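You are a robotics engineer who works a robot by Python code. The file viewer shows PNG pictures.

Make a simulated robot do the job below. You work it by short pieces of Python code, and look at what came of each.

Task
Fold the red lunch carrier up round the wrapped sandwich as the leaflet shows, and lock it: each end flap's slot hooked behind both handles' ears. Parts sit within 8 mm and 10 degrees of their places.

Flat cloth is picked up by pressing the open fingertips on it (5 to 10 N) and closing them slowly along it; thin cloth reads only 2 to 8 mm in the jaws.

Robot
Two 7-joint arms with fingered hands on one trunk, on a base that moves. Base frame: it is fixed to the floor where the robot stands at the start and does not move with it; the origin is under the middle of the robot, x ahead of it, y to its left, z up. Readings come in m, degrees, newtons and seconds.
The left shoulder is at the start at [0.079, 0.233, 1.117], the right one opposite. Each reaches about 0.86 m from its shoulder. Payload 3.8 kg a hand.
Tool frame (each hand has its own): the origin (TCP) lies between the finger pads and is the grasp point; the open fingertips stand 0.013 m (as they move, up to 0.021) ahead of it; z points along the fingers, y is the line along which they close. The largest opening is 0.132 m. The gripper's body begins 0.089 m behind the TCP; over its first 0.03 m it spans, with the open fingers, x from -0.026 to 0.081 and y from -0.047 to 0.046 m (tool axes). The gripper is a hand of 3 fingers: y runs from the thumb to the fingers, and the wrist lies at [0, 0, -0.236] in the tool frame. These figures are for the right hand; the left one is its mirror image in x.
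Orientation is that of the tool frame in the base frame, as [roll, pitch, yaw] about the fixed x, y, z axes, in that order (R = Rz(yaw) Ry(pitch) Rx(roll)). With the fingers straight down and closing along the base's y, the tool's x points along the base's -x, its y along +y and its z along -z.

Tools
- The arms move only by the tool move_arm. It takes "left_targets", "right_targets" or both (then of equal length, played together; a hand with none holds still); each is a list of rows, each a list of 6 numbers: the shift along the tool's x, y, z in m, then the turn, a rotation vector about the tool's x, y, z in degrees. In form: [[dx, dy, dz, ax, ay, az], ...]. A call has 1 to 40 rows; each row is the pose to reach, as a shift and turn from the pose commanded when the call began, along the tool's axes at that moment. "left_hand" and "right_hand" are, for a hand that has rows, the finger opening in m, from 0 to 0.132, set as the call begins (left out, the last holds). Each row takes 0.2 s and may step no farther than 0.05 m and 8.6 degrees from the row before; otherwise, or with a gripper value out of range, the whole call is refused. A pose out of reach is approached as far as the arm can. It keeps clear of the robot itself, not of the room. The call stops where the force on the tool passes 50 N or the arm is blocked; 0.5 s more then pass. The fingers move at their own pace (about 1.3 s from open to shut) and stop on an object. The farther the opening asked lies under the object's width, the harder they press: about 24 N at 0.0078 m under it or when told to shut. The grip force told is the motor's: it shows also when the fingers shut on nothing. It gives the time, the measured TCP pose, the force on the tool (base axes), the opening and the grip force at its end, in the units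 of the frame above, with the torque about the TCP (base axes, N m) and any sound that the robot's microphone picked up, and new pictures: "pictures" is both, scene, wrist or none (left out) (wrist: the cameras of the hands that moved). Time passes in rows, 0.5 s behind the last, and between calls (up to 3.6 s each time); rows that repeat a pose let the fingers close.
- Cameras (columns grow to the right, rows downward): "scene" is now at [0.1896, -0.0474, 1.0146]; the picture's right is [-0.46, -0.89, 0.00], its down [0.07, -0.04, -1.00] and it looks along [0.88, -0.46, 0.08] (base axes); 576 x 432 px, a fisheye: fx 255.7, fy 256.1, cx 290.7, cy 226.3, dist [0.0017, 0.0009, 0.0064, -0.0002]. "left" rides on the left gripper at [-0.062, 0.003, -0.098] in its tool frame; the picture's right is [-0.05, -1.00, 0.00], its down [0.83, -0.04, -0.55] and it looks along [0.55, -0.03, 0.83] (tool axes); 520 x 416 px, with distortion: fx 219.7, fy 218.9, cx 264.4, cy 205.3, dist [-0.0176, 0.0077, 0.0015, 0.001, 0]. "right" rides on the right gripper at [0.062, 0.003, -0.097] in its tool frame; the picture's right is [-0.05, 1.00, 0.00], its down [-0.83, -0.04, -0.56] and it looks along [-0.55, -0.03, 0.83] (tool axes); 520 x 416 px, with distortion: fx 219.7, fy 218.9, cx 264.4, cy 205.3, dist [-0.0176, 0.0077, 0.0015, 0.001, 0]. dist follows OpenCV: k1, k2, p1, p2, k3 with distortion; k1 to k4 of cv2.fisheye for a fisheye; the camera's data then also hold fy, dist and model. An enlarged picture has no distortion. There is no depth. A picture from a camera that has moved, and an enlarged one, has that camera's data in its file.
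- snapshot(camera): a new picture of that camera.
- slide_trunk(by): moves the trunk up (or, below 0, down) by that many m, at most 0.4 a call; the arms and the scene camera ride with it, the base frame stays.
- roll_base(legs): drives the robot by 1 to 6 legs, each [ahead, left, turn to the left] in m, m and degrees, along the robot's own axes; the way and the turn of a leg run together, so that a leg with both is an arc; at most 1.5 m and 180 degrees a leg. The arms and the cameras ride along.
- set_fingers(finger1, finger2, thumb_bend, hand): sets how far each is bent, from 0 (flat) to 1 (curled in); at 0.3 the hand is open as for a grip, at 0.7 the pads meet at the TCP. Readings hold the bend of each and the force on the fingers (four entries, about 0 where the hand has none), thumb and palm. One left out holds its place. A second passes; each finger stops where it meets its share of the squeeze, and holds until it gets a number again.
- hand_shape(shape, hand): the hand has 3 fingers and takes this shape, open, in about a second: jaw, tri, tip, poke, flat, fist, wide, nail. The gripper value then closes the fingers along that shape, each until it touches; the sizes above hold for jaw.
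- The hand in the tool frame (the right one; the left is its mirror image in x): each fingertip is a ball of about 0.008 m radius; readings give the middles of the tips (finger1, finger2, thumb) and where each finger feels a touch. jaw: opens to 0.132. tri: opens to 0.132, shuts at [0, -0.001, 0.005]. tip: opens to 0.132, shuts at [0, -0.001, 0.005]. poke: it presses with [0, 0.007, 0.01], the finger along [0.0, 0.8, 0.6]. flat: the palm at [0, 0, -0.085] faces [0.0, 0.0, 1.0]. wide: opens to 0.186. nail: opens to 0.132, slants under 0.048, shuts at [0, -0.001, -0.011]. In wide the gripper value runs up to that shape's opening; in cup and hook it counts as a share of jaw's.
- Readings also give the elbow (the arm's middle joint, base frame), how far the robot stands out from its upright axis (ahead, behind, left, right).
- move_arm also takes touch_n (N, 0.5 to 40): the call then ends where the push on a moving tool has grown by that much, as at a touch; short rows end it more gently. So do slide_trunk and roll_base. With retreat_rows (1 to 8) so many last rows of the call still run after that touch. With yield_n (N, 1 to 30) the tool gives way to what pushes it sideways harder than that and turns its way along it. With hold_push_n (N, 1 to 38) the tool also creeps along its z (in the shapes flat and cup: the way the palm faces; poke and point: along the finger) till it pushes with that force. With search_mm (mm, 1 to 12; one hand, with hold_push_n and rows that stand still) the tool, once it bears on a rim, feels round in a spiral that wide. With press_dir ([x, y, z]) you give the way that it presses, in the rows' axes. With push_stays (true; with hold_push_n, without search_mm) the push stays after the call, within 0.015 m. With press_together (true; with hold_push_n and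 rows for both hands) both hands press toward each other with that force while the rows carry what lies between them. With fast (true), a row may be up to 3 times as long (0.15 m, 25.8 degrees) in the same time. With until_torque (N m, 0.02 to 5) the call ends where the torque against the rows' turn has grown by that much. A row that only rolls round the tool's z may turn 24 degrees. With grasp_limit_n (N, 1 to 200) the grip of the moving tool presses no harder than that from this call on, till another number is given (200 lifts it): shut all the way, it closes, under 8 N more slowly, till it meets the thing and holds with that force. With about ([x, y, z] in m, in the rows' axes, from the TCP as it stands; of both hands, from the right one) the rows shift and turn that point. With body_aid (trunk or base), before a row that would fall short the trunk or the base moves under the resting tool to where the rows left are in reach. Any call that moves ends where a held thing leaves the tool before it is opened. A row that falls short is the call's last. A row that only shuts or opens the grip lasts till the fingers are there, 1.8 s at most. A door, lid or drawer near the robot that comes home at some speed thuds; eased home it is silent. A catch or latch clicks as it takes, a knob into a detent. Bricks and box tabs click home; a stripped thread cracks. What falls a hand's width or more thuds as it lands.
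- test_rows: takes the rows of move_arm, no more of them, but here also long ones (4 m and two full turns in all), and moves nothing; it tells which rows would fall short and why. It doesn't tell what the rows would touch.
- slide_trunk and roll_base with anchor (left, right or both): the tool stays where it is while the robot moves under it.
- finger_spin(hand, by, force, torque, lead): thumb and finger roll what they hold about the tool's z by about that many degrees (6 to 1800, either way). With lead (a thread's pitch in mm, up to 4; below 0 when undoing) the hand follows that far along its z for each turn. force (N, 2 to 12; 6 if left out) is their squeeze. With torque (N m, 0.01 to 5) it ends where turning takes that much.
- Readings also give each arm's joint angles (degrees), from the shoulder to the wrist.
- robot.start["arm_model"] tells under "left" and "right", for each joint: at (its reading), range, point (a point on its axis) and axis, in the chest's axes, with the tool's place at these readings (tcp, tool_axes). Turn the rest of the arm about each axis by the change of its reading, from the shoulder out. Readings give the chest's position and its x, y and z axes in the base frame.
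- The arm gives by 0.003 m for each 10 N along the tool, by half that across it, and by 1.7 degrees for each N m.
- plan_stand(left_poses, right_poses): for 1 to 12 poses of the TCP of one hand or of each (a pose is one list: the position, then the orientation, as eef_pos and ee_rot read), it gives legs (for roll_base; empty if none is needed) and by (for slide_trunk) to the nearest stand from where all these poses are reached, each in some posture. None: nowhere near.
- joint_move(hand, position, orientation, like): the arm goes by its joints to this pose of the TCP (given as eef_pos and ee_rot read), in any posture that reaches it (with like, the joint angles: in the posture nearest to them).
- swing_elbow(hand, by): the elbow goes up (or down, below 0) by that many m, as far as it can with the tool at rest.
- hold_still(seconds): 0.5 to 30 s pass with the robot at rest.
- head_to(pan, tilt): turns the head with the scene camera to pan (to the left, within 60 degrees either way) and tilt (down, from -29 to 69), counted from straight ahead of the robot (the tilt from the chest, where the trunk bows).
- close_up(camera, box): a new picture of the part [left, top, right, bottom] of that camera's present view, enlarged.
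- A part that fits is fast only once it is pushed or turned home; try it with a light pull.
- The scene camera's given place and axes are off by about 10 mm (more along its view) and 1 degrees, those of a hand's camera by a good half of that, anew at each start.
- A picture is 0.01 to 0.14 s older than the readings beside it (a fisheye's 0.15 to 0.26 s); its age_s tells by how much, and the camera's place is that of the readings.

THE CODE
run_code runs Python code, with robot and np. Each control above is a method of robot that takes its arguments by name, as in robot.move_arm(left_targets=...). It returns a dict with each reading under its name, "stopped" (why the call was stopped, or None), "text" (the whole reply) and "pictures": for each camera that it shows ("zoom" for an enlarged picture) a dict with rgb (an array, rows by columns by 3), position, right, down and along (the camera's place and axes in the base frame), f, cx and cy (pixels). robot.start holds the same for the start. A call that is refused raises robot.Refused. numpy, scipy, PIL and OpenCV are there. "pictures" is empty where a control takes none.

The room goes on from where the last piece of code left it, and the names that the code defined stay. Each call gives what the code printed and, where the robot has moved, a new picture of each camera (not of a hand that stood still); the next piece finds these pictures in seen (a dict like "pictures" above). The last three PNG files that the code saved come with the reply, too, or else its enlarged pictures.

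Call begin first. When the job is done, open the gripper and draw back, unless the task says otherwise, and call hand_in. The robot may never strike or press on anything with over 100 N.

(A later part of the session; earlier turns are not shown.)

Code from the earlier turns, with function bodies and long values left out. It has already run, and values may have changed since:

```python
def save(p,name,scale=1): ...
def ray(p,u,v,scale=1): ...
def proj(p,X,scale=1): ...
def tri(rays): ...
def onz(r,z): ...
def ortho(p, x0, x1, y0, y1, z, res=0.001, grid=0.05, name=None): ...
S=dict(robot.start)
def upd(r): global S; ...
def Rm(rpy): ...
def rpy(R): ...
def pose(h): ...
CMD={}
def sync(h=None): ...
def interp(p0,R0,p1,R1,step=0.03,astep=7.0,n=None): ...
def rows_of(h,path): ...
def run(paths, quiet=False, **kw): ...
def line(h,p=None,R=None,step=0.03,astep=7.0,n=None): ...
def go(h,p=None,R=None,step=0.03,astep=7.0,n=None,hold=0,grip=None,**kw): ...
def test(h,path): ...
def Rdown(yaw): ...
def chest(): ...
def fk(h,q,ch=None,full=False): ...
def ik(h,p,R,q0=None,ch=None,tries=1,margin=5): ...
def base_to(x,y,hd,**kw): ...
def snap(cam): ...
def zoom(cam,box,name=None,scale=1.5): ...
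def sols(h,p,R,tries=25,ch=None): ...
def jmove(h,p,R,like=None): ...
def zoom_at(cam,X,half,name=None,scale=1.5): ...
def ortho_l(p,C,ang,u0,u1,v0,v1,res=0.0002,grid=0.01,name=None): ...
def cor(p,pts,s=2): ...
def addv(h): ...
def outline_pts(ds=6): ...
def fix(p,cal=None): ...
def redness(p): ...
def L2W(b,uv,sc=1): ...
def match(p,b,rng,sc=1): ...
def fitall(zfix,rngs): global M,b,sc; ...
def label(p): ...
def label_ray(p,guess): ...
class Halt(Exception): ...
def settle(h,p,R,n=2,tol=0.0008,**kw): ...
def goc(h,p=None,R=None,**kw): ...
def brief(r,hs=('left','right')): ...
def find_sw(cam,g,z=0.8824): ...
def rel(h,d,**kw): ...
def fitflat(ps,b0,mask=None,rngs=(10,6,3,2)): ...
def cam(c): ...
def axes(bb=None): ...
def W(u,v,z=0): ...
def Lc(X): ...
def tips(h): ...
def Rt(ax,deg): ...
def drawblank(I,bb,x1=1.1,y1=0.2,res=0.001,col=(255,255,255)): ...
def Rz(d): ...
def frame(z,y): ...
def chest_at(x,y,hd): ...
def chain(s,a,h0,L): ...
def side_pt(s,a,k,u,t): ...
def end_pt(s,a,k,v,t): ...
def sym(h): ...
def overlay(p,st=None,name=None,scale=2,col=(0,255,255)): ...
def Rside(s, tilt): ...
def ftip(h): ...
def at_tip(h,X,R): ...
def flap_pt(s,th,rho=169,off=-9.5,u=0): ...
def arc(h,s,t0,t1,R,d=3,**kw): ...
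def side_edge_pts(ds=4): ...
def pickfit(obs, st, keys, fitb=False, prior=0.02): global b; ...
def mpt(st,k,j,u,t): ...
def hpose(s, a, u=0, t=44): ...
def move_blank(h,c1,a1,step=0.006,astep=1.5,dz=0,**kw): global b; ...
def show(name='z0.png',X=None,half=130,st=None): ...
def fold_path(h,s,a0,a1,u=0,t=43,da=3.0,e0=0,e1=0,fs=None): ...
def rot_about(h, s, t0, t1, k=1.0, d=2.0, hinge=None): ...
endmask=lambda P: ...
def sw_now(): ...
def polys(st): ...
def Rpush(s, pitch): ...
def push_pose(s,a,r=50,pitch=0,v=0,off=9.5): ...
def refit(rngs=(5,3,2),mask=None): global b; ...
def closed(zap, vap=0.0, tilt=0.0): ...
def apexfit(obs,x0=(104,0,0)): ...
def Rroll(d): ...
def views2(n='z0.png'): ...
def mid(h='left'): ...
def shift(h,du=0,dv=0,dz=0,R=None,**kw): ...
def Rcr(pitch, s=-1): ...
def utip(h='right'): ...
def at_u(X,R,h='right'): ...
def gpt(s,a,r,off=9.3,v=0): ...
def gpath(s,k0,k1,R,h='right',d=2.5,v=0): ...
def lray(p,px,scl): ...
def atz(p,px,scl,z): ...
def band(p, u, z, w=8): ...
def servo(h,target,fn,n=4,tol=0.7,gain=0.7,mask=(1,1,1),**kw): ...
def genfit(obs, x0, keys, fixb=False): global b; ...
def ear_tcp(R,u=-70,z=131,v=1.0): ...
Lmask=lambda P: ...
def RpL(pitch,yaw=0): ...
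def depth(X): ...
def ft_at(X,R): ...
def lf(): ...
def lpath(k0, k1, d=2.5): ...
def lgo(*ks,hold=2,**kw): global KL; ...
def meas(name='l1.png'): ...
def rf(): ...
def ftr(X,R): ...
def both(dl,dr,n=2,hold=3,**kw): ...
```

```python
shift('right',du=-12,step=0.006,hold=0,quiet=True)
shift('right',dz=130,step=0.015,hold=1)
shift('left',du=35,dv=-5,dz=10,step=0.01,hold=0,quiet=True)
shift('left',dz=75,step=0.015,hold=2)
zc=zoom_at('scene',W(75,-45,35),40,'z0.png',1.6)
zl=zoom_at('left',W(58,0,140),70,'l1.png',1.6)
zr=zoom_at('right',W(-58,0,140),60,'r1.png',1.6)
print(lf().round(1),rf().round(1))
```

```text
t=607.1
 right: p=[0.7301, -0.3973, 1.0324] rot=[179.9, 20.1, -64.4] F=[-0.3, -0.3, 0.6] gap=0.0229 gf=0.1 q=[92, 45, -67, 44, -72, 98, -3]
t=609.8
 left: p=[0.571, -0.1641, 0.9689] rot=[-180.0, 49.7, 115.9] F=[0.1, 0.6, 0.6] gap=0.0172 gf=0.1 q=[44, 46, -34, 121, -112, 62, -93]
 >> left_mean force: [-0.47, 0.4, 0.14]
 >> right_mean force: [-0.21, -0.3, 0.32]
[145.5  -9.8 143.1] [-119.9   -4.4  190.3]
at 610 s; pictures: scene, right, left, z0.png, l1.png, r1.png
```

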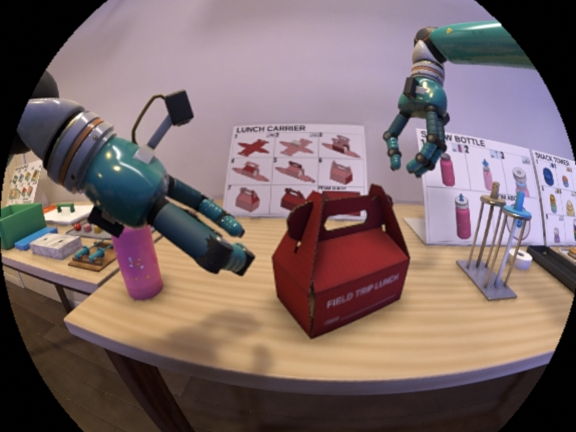

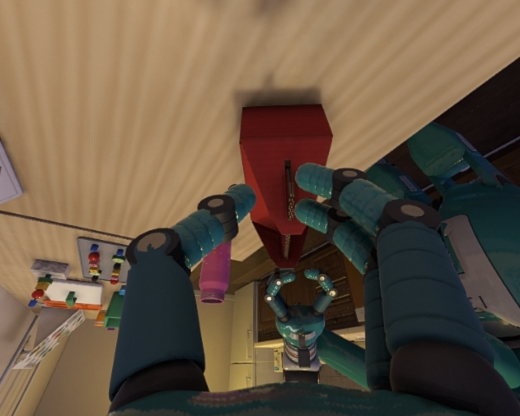

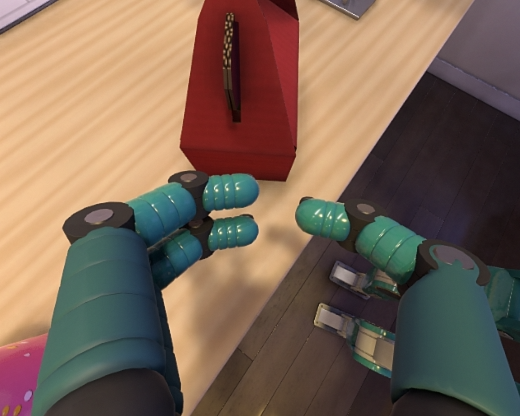

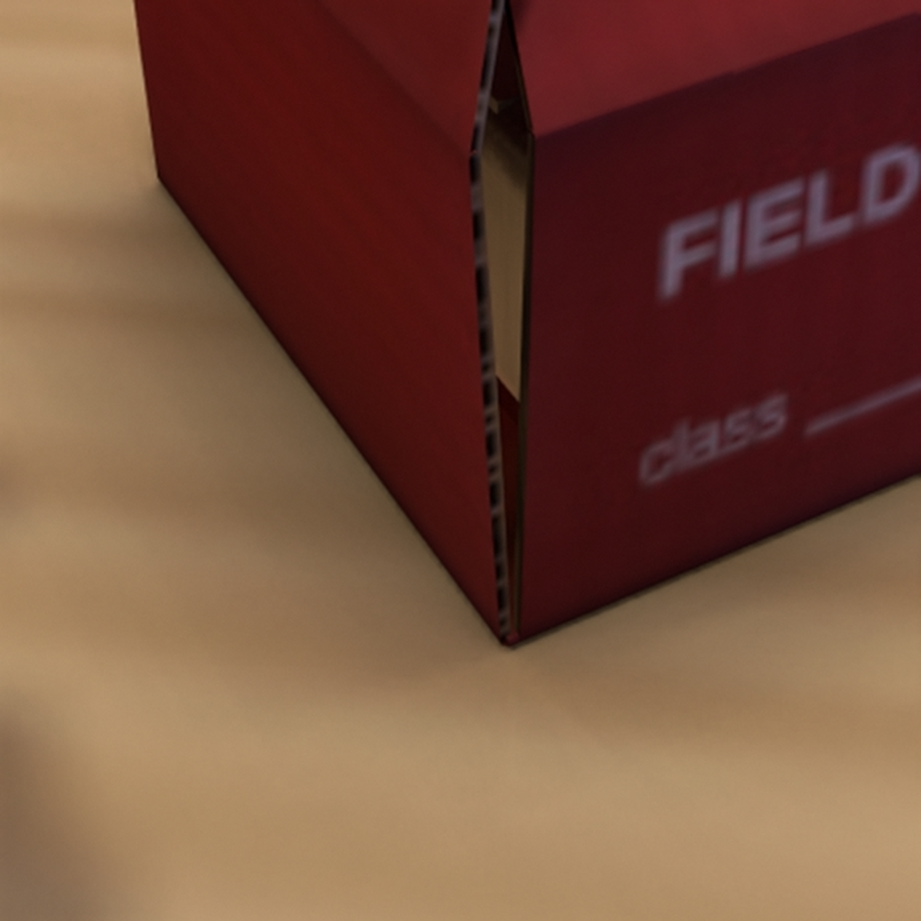

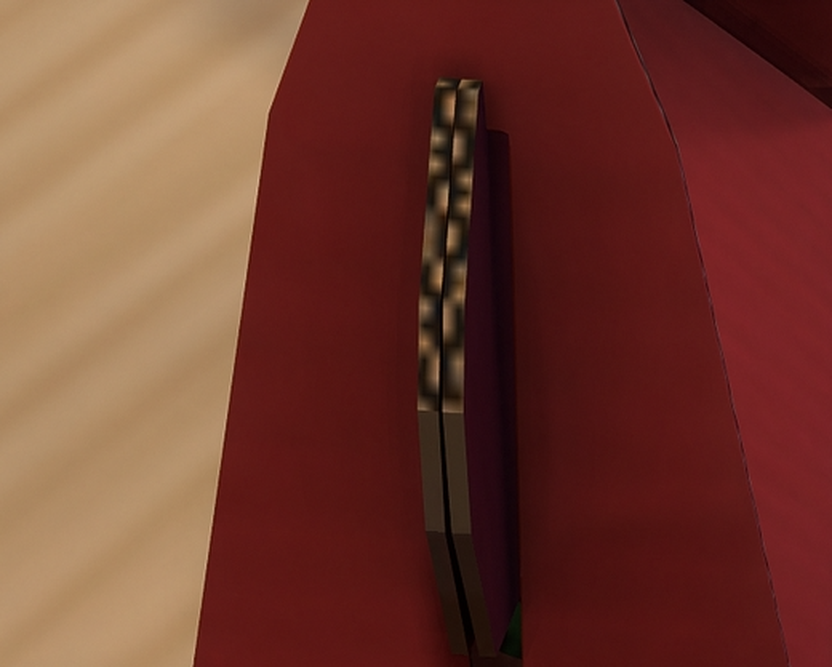

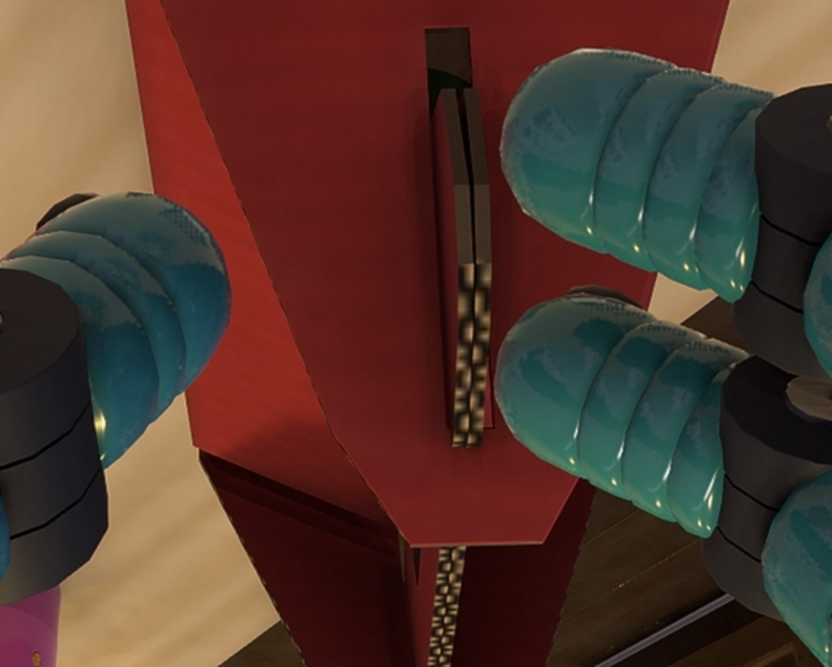

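```python
A=atz(zc,(505,643),1.6,-1.2); B=atz(zc,(158,178),1.6,-1.2); C=atz(zc,(508,388),1.6,2)
e=(B-A)[:2]; e/=np.linalg.norm(e); n=np.array([e[1],-e[0]])
print(A,B,C,'sandwich end from outer wall foot',((C-A)[:2]@n).round(1),'-> u',round(80.3+(C-A)[:2]@n,1))
goc('left',CMD['left'][0]+np.array([-0.09,0.09,0.12]),RpL(55),step=0.025)
goc('right',CMD['right'][0]+np.array([-0.08,-0.01,0.14]),None,step=0.025)
upd(robot.hand_shape(shape='jaw',hand='left'))
r=run({'left':[CMD['left']]*3,'right':[CMD['right']]*3},left_hand=0.09,right_hand=0.09)
upd(robot.hold_still(seconds=10))
zs=zoom_at('scene',W(0,0,85),100,'z2.png',1.6)
```

```text
[ 79.3 -48.5  -1.2] [77.1 51.  -1.2] [ 57.6 -15.6   2. ] sandwich end from outer wall foot -21.0 -> u 59.3
t=612.5
 left: p=[0.4833, -0.0736, 1.0912] rot=[-179.8, 35.0, 116.3] F=[-0.7, -0.1, -0.1] gap=0.0172 gf=0.0 q=[57, 65, -20, 134, -84, 84, -80]
t=615.2
 right: p=[0.6515, -0.4073, 1.1725] rot=[179.9, 20.0, -64.3] F=[-0.9, -0.1, -0.3] gap=0.0229 gf=0.0 q=[99, 60, -61, 66, -64, 108, 14]
t=617.9
 left: p=[0.4834, -0.0734, 1.0912] rot=[-179.9, 35.0, 116.3] F=[-0.1, 1.0, 0.9] gap=0.0902 gf=0.0 q=[57, 65, -20, 134, -84, 84, -80]
 right: p=[0.6524, -0.4084, 1.1725] rot=[179.9, 20.0, -64.3] F=[0.2, 0.7, 0.5] gap=0.0873 gf=0.0 q=[99, 60, -61, 66, -64, 108, 14]
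 >> left_mean force: [0.04, -0.15, 0.1]
 >> right_mean force: [0.0, -0.11, -0.03]
at 628 s; pictures: scene, right, left, z2.png
```

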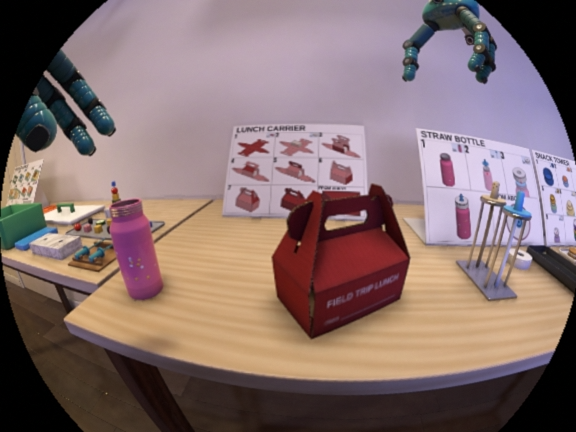

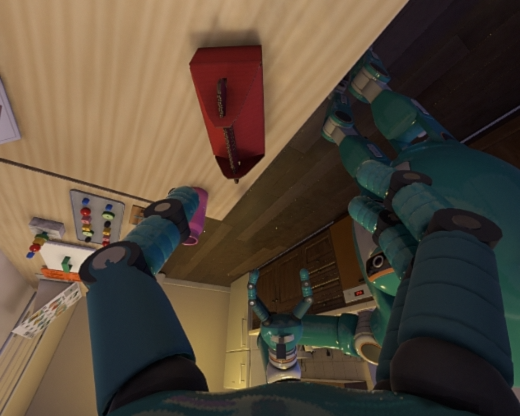

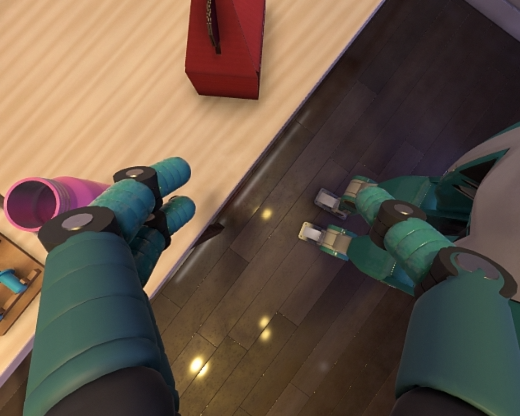

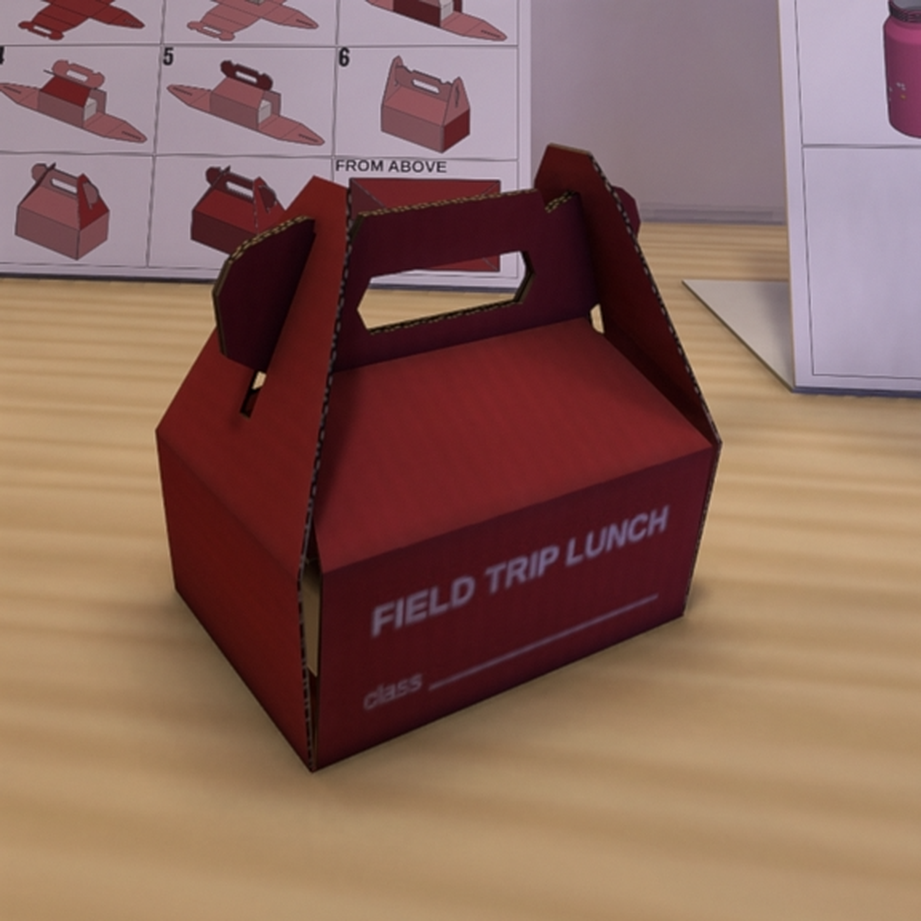

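Request:
hand_in()

```text
Handed in.
```

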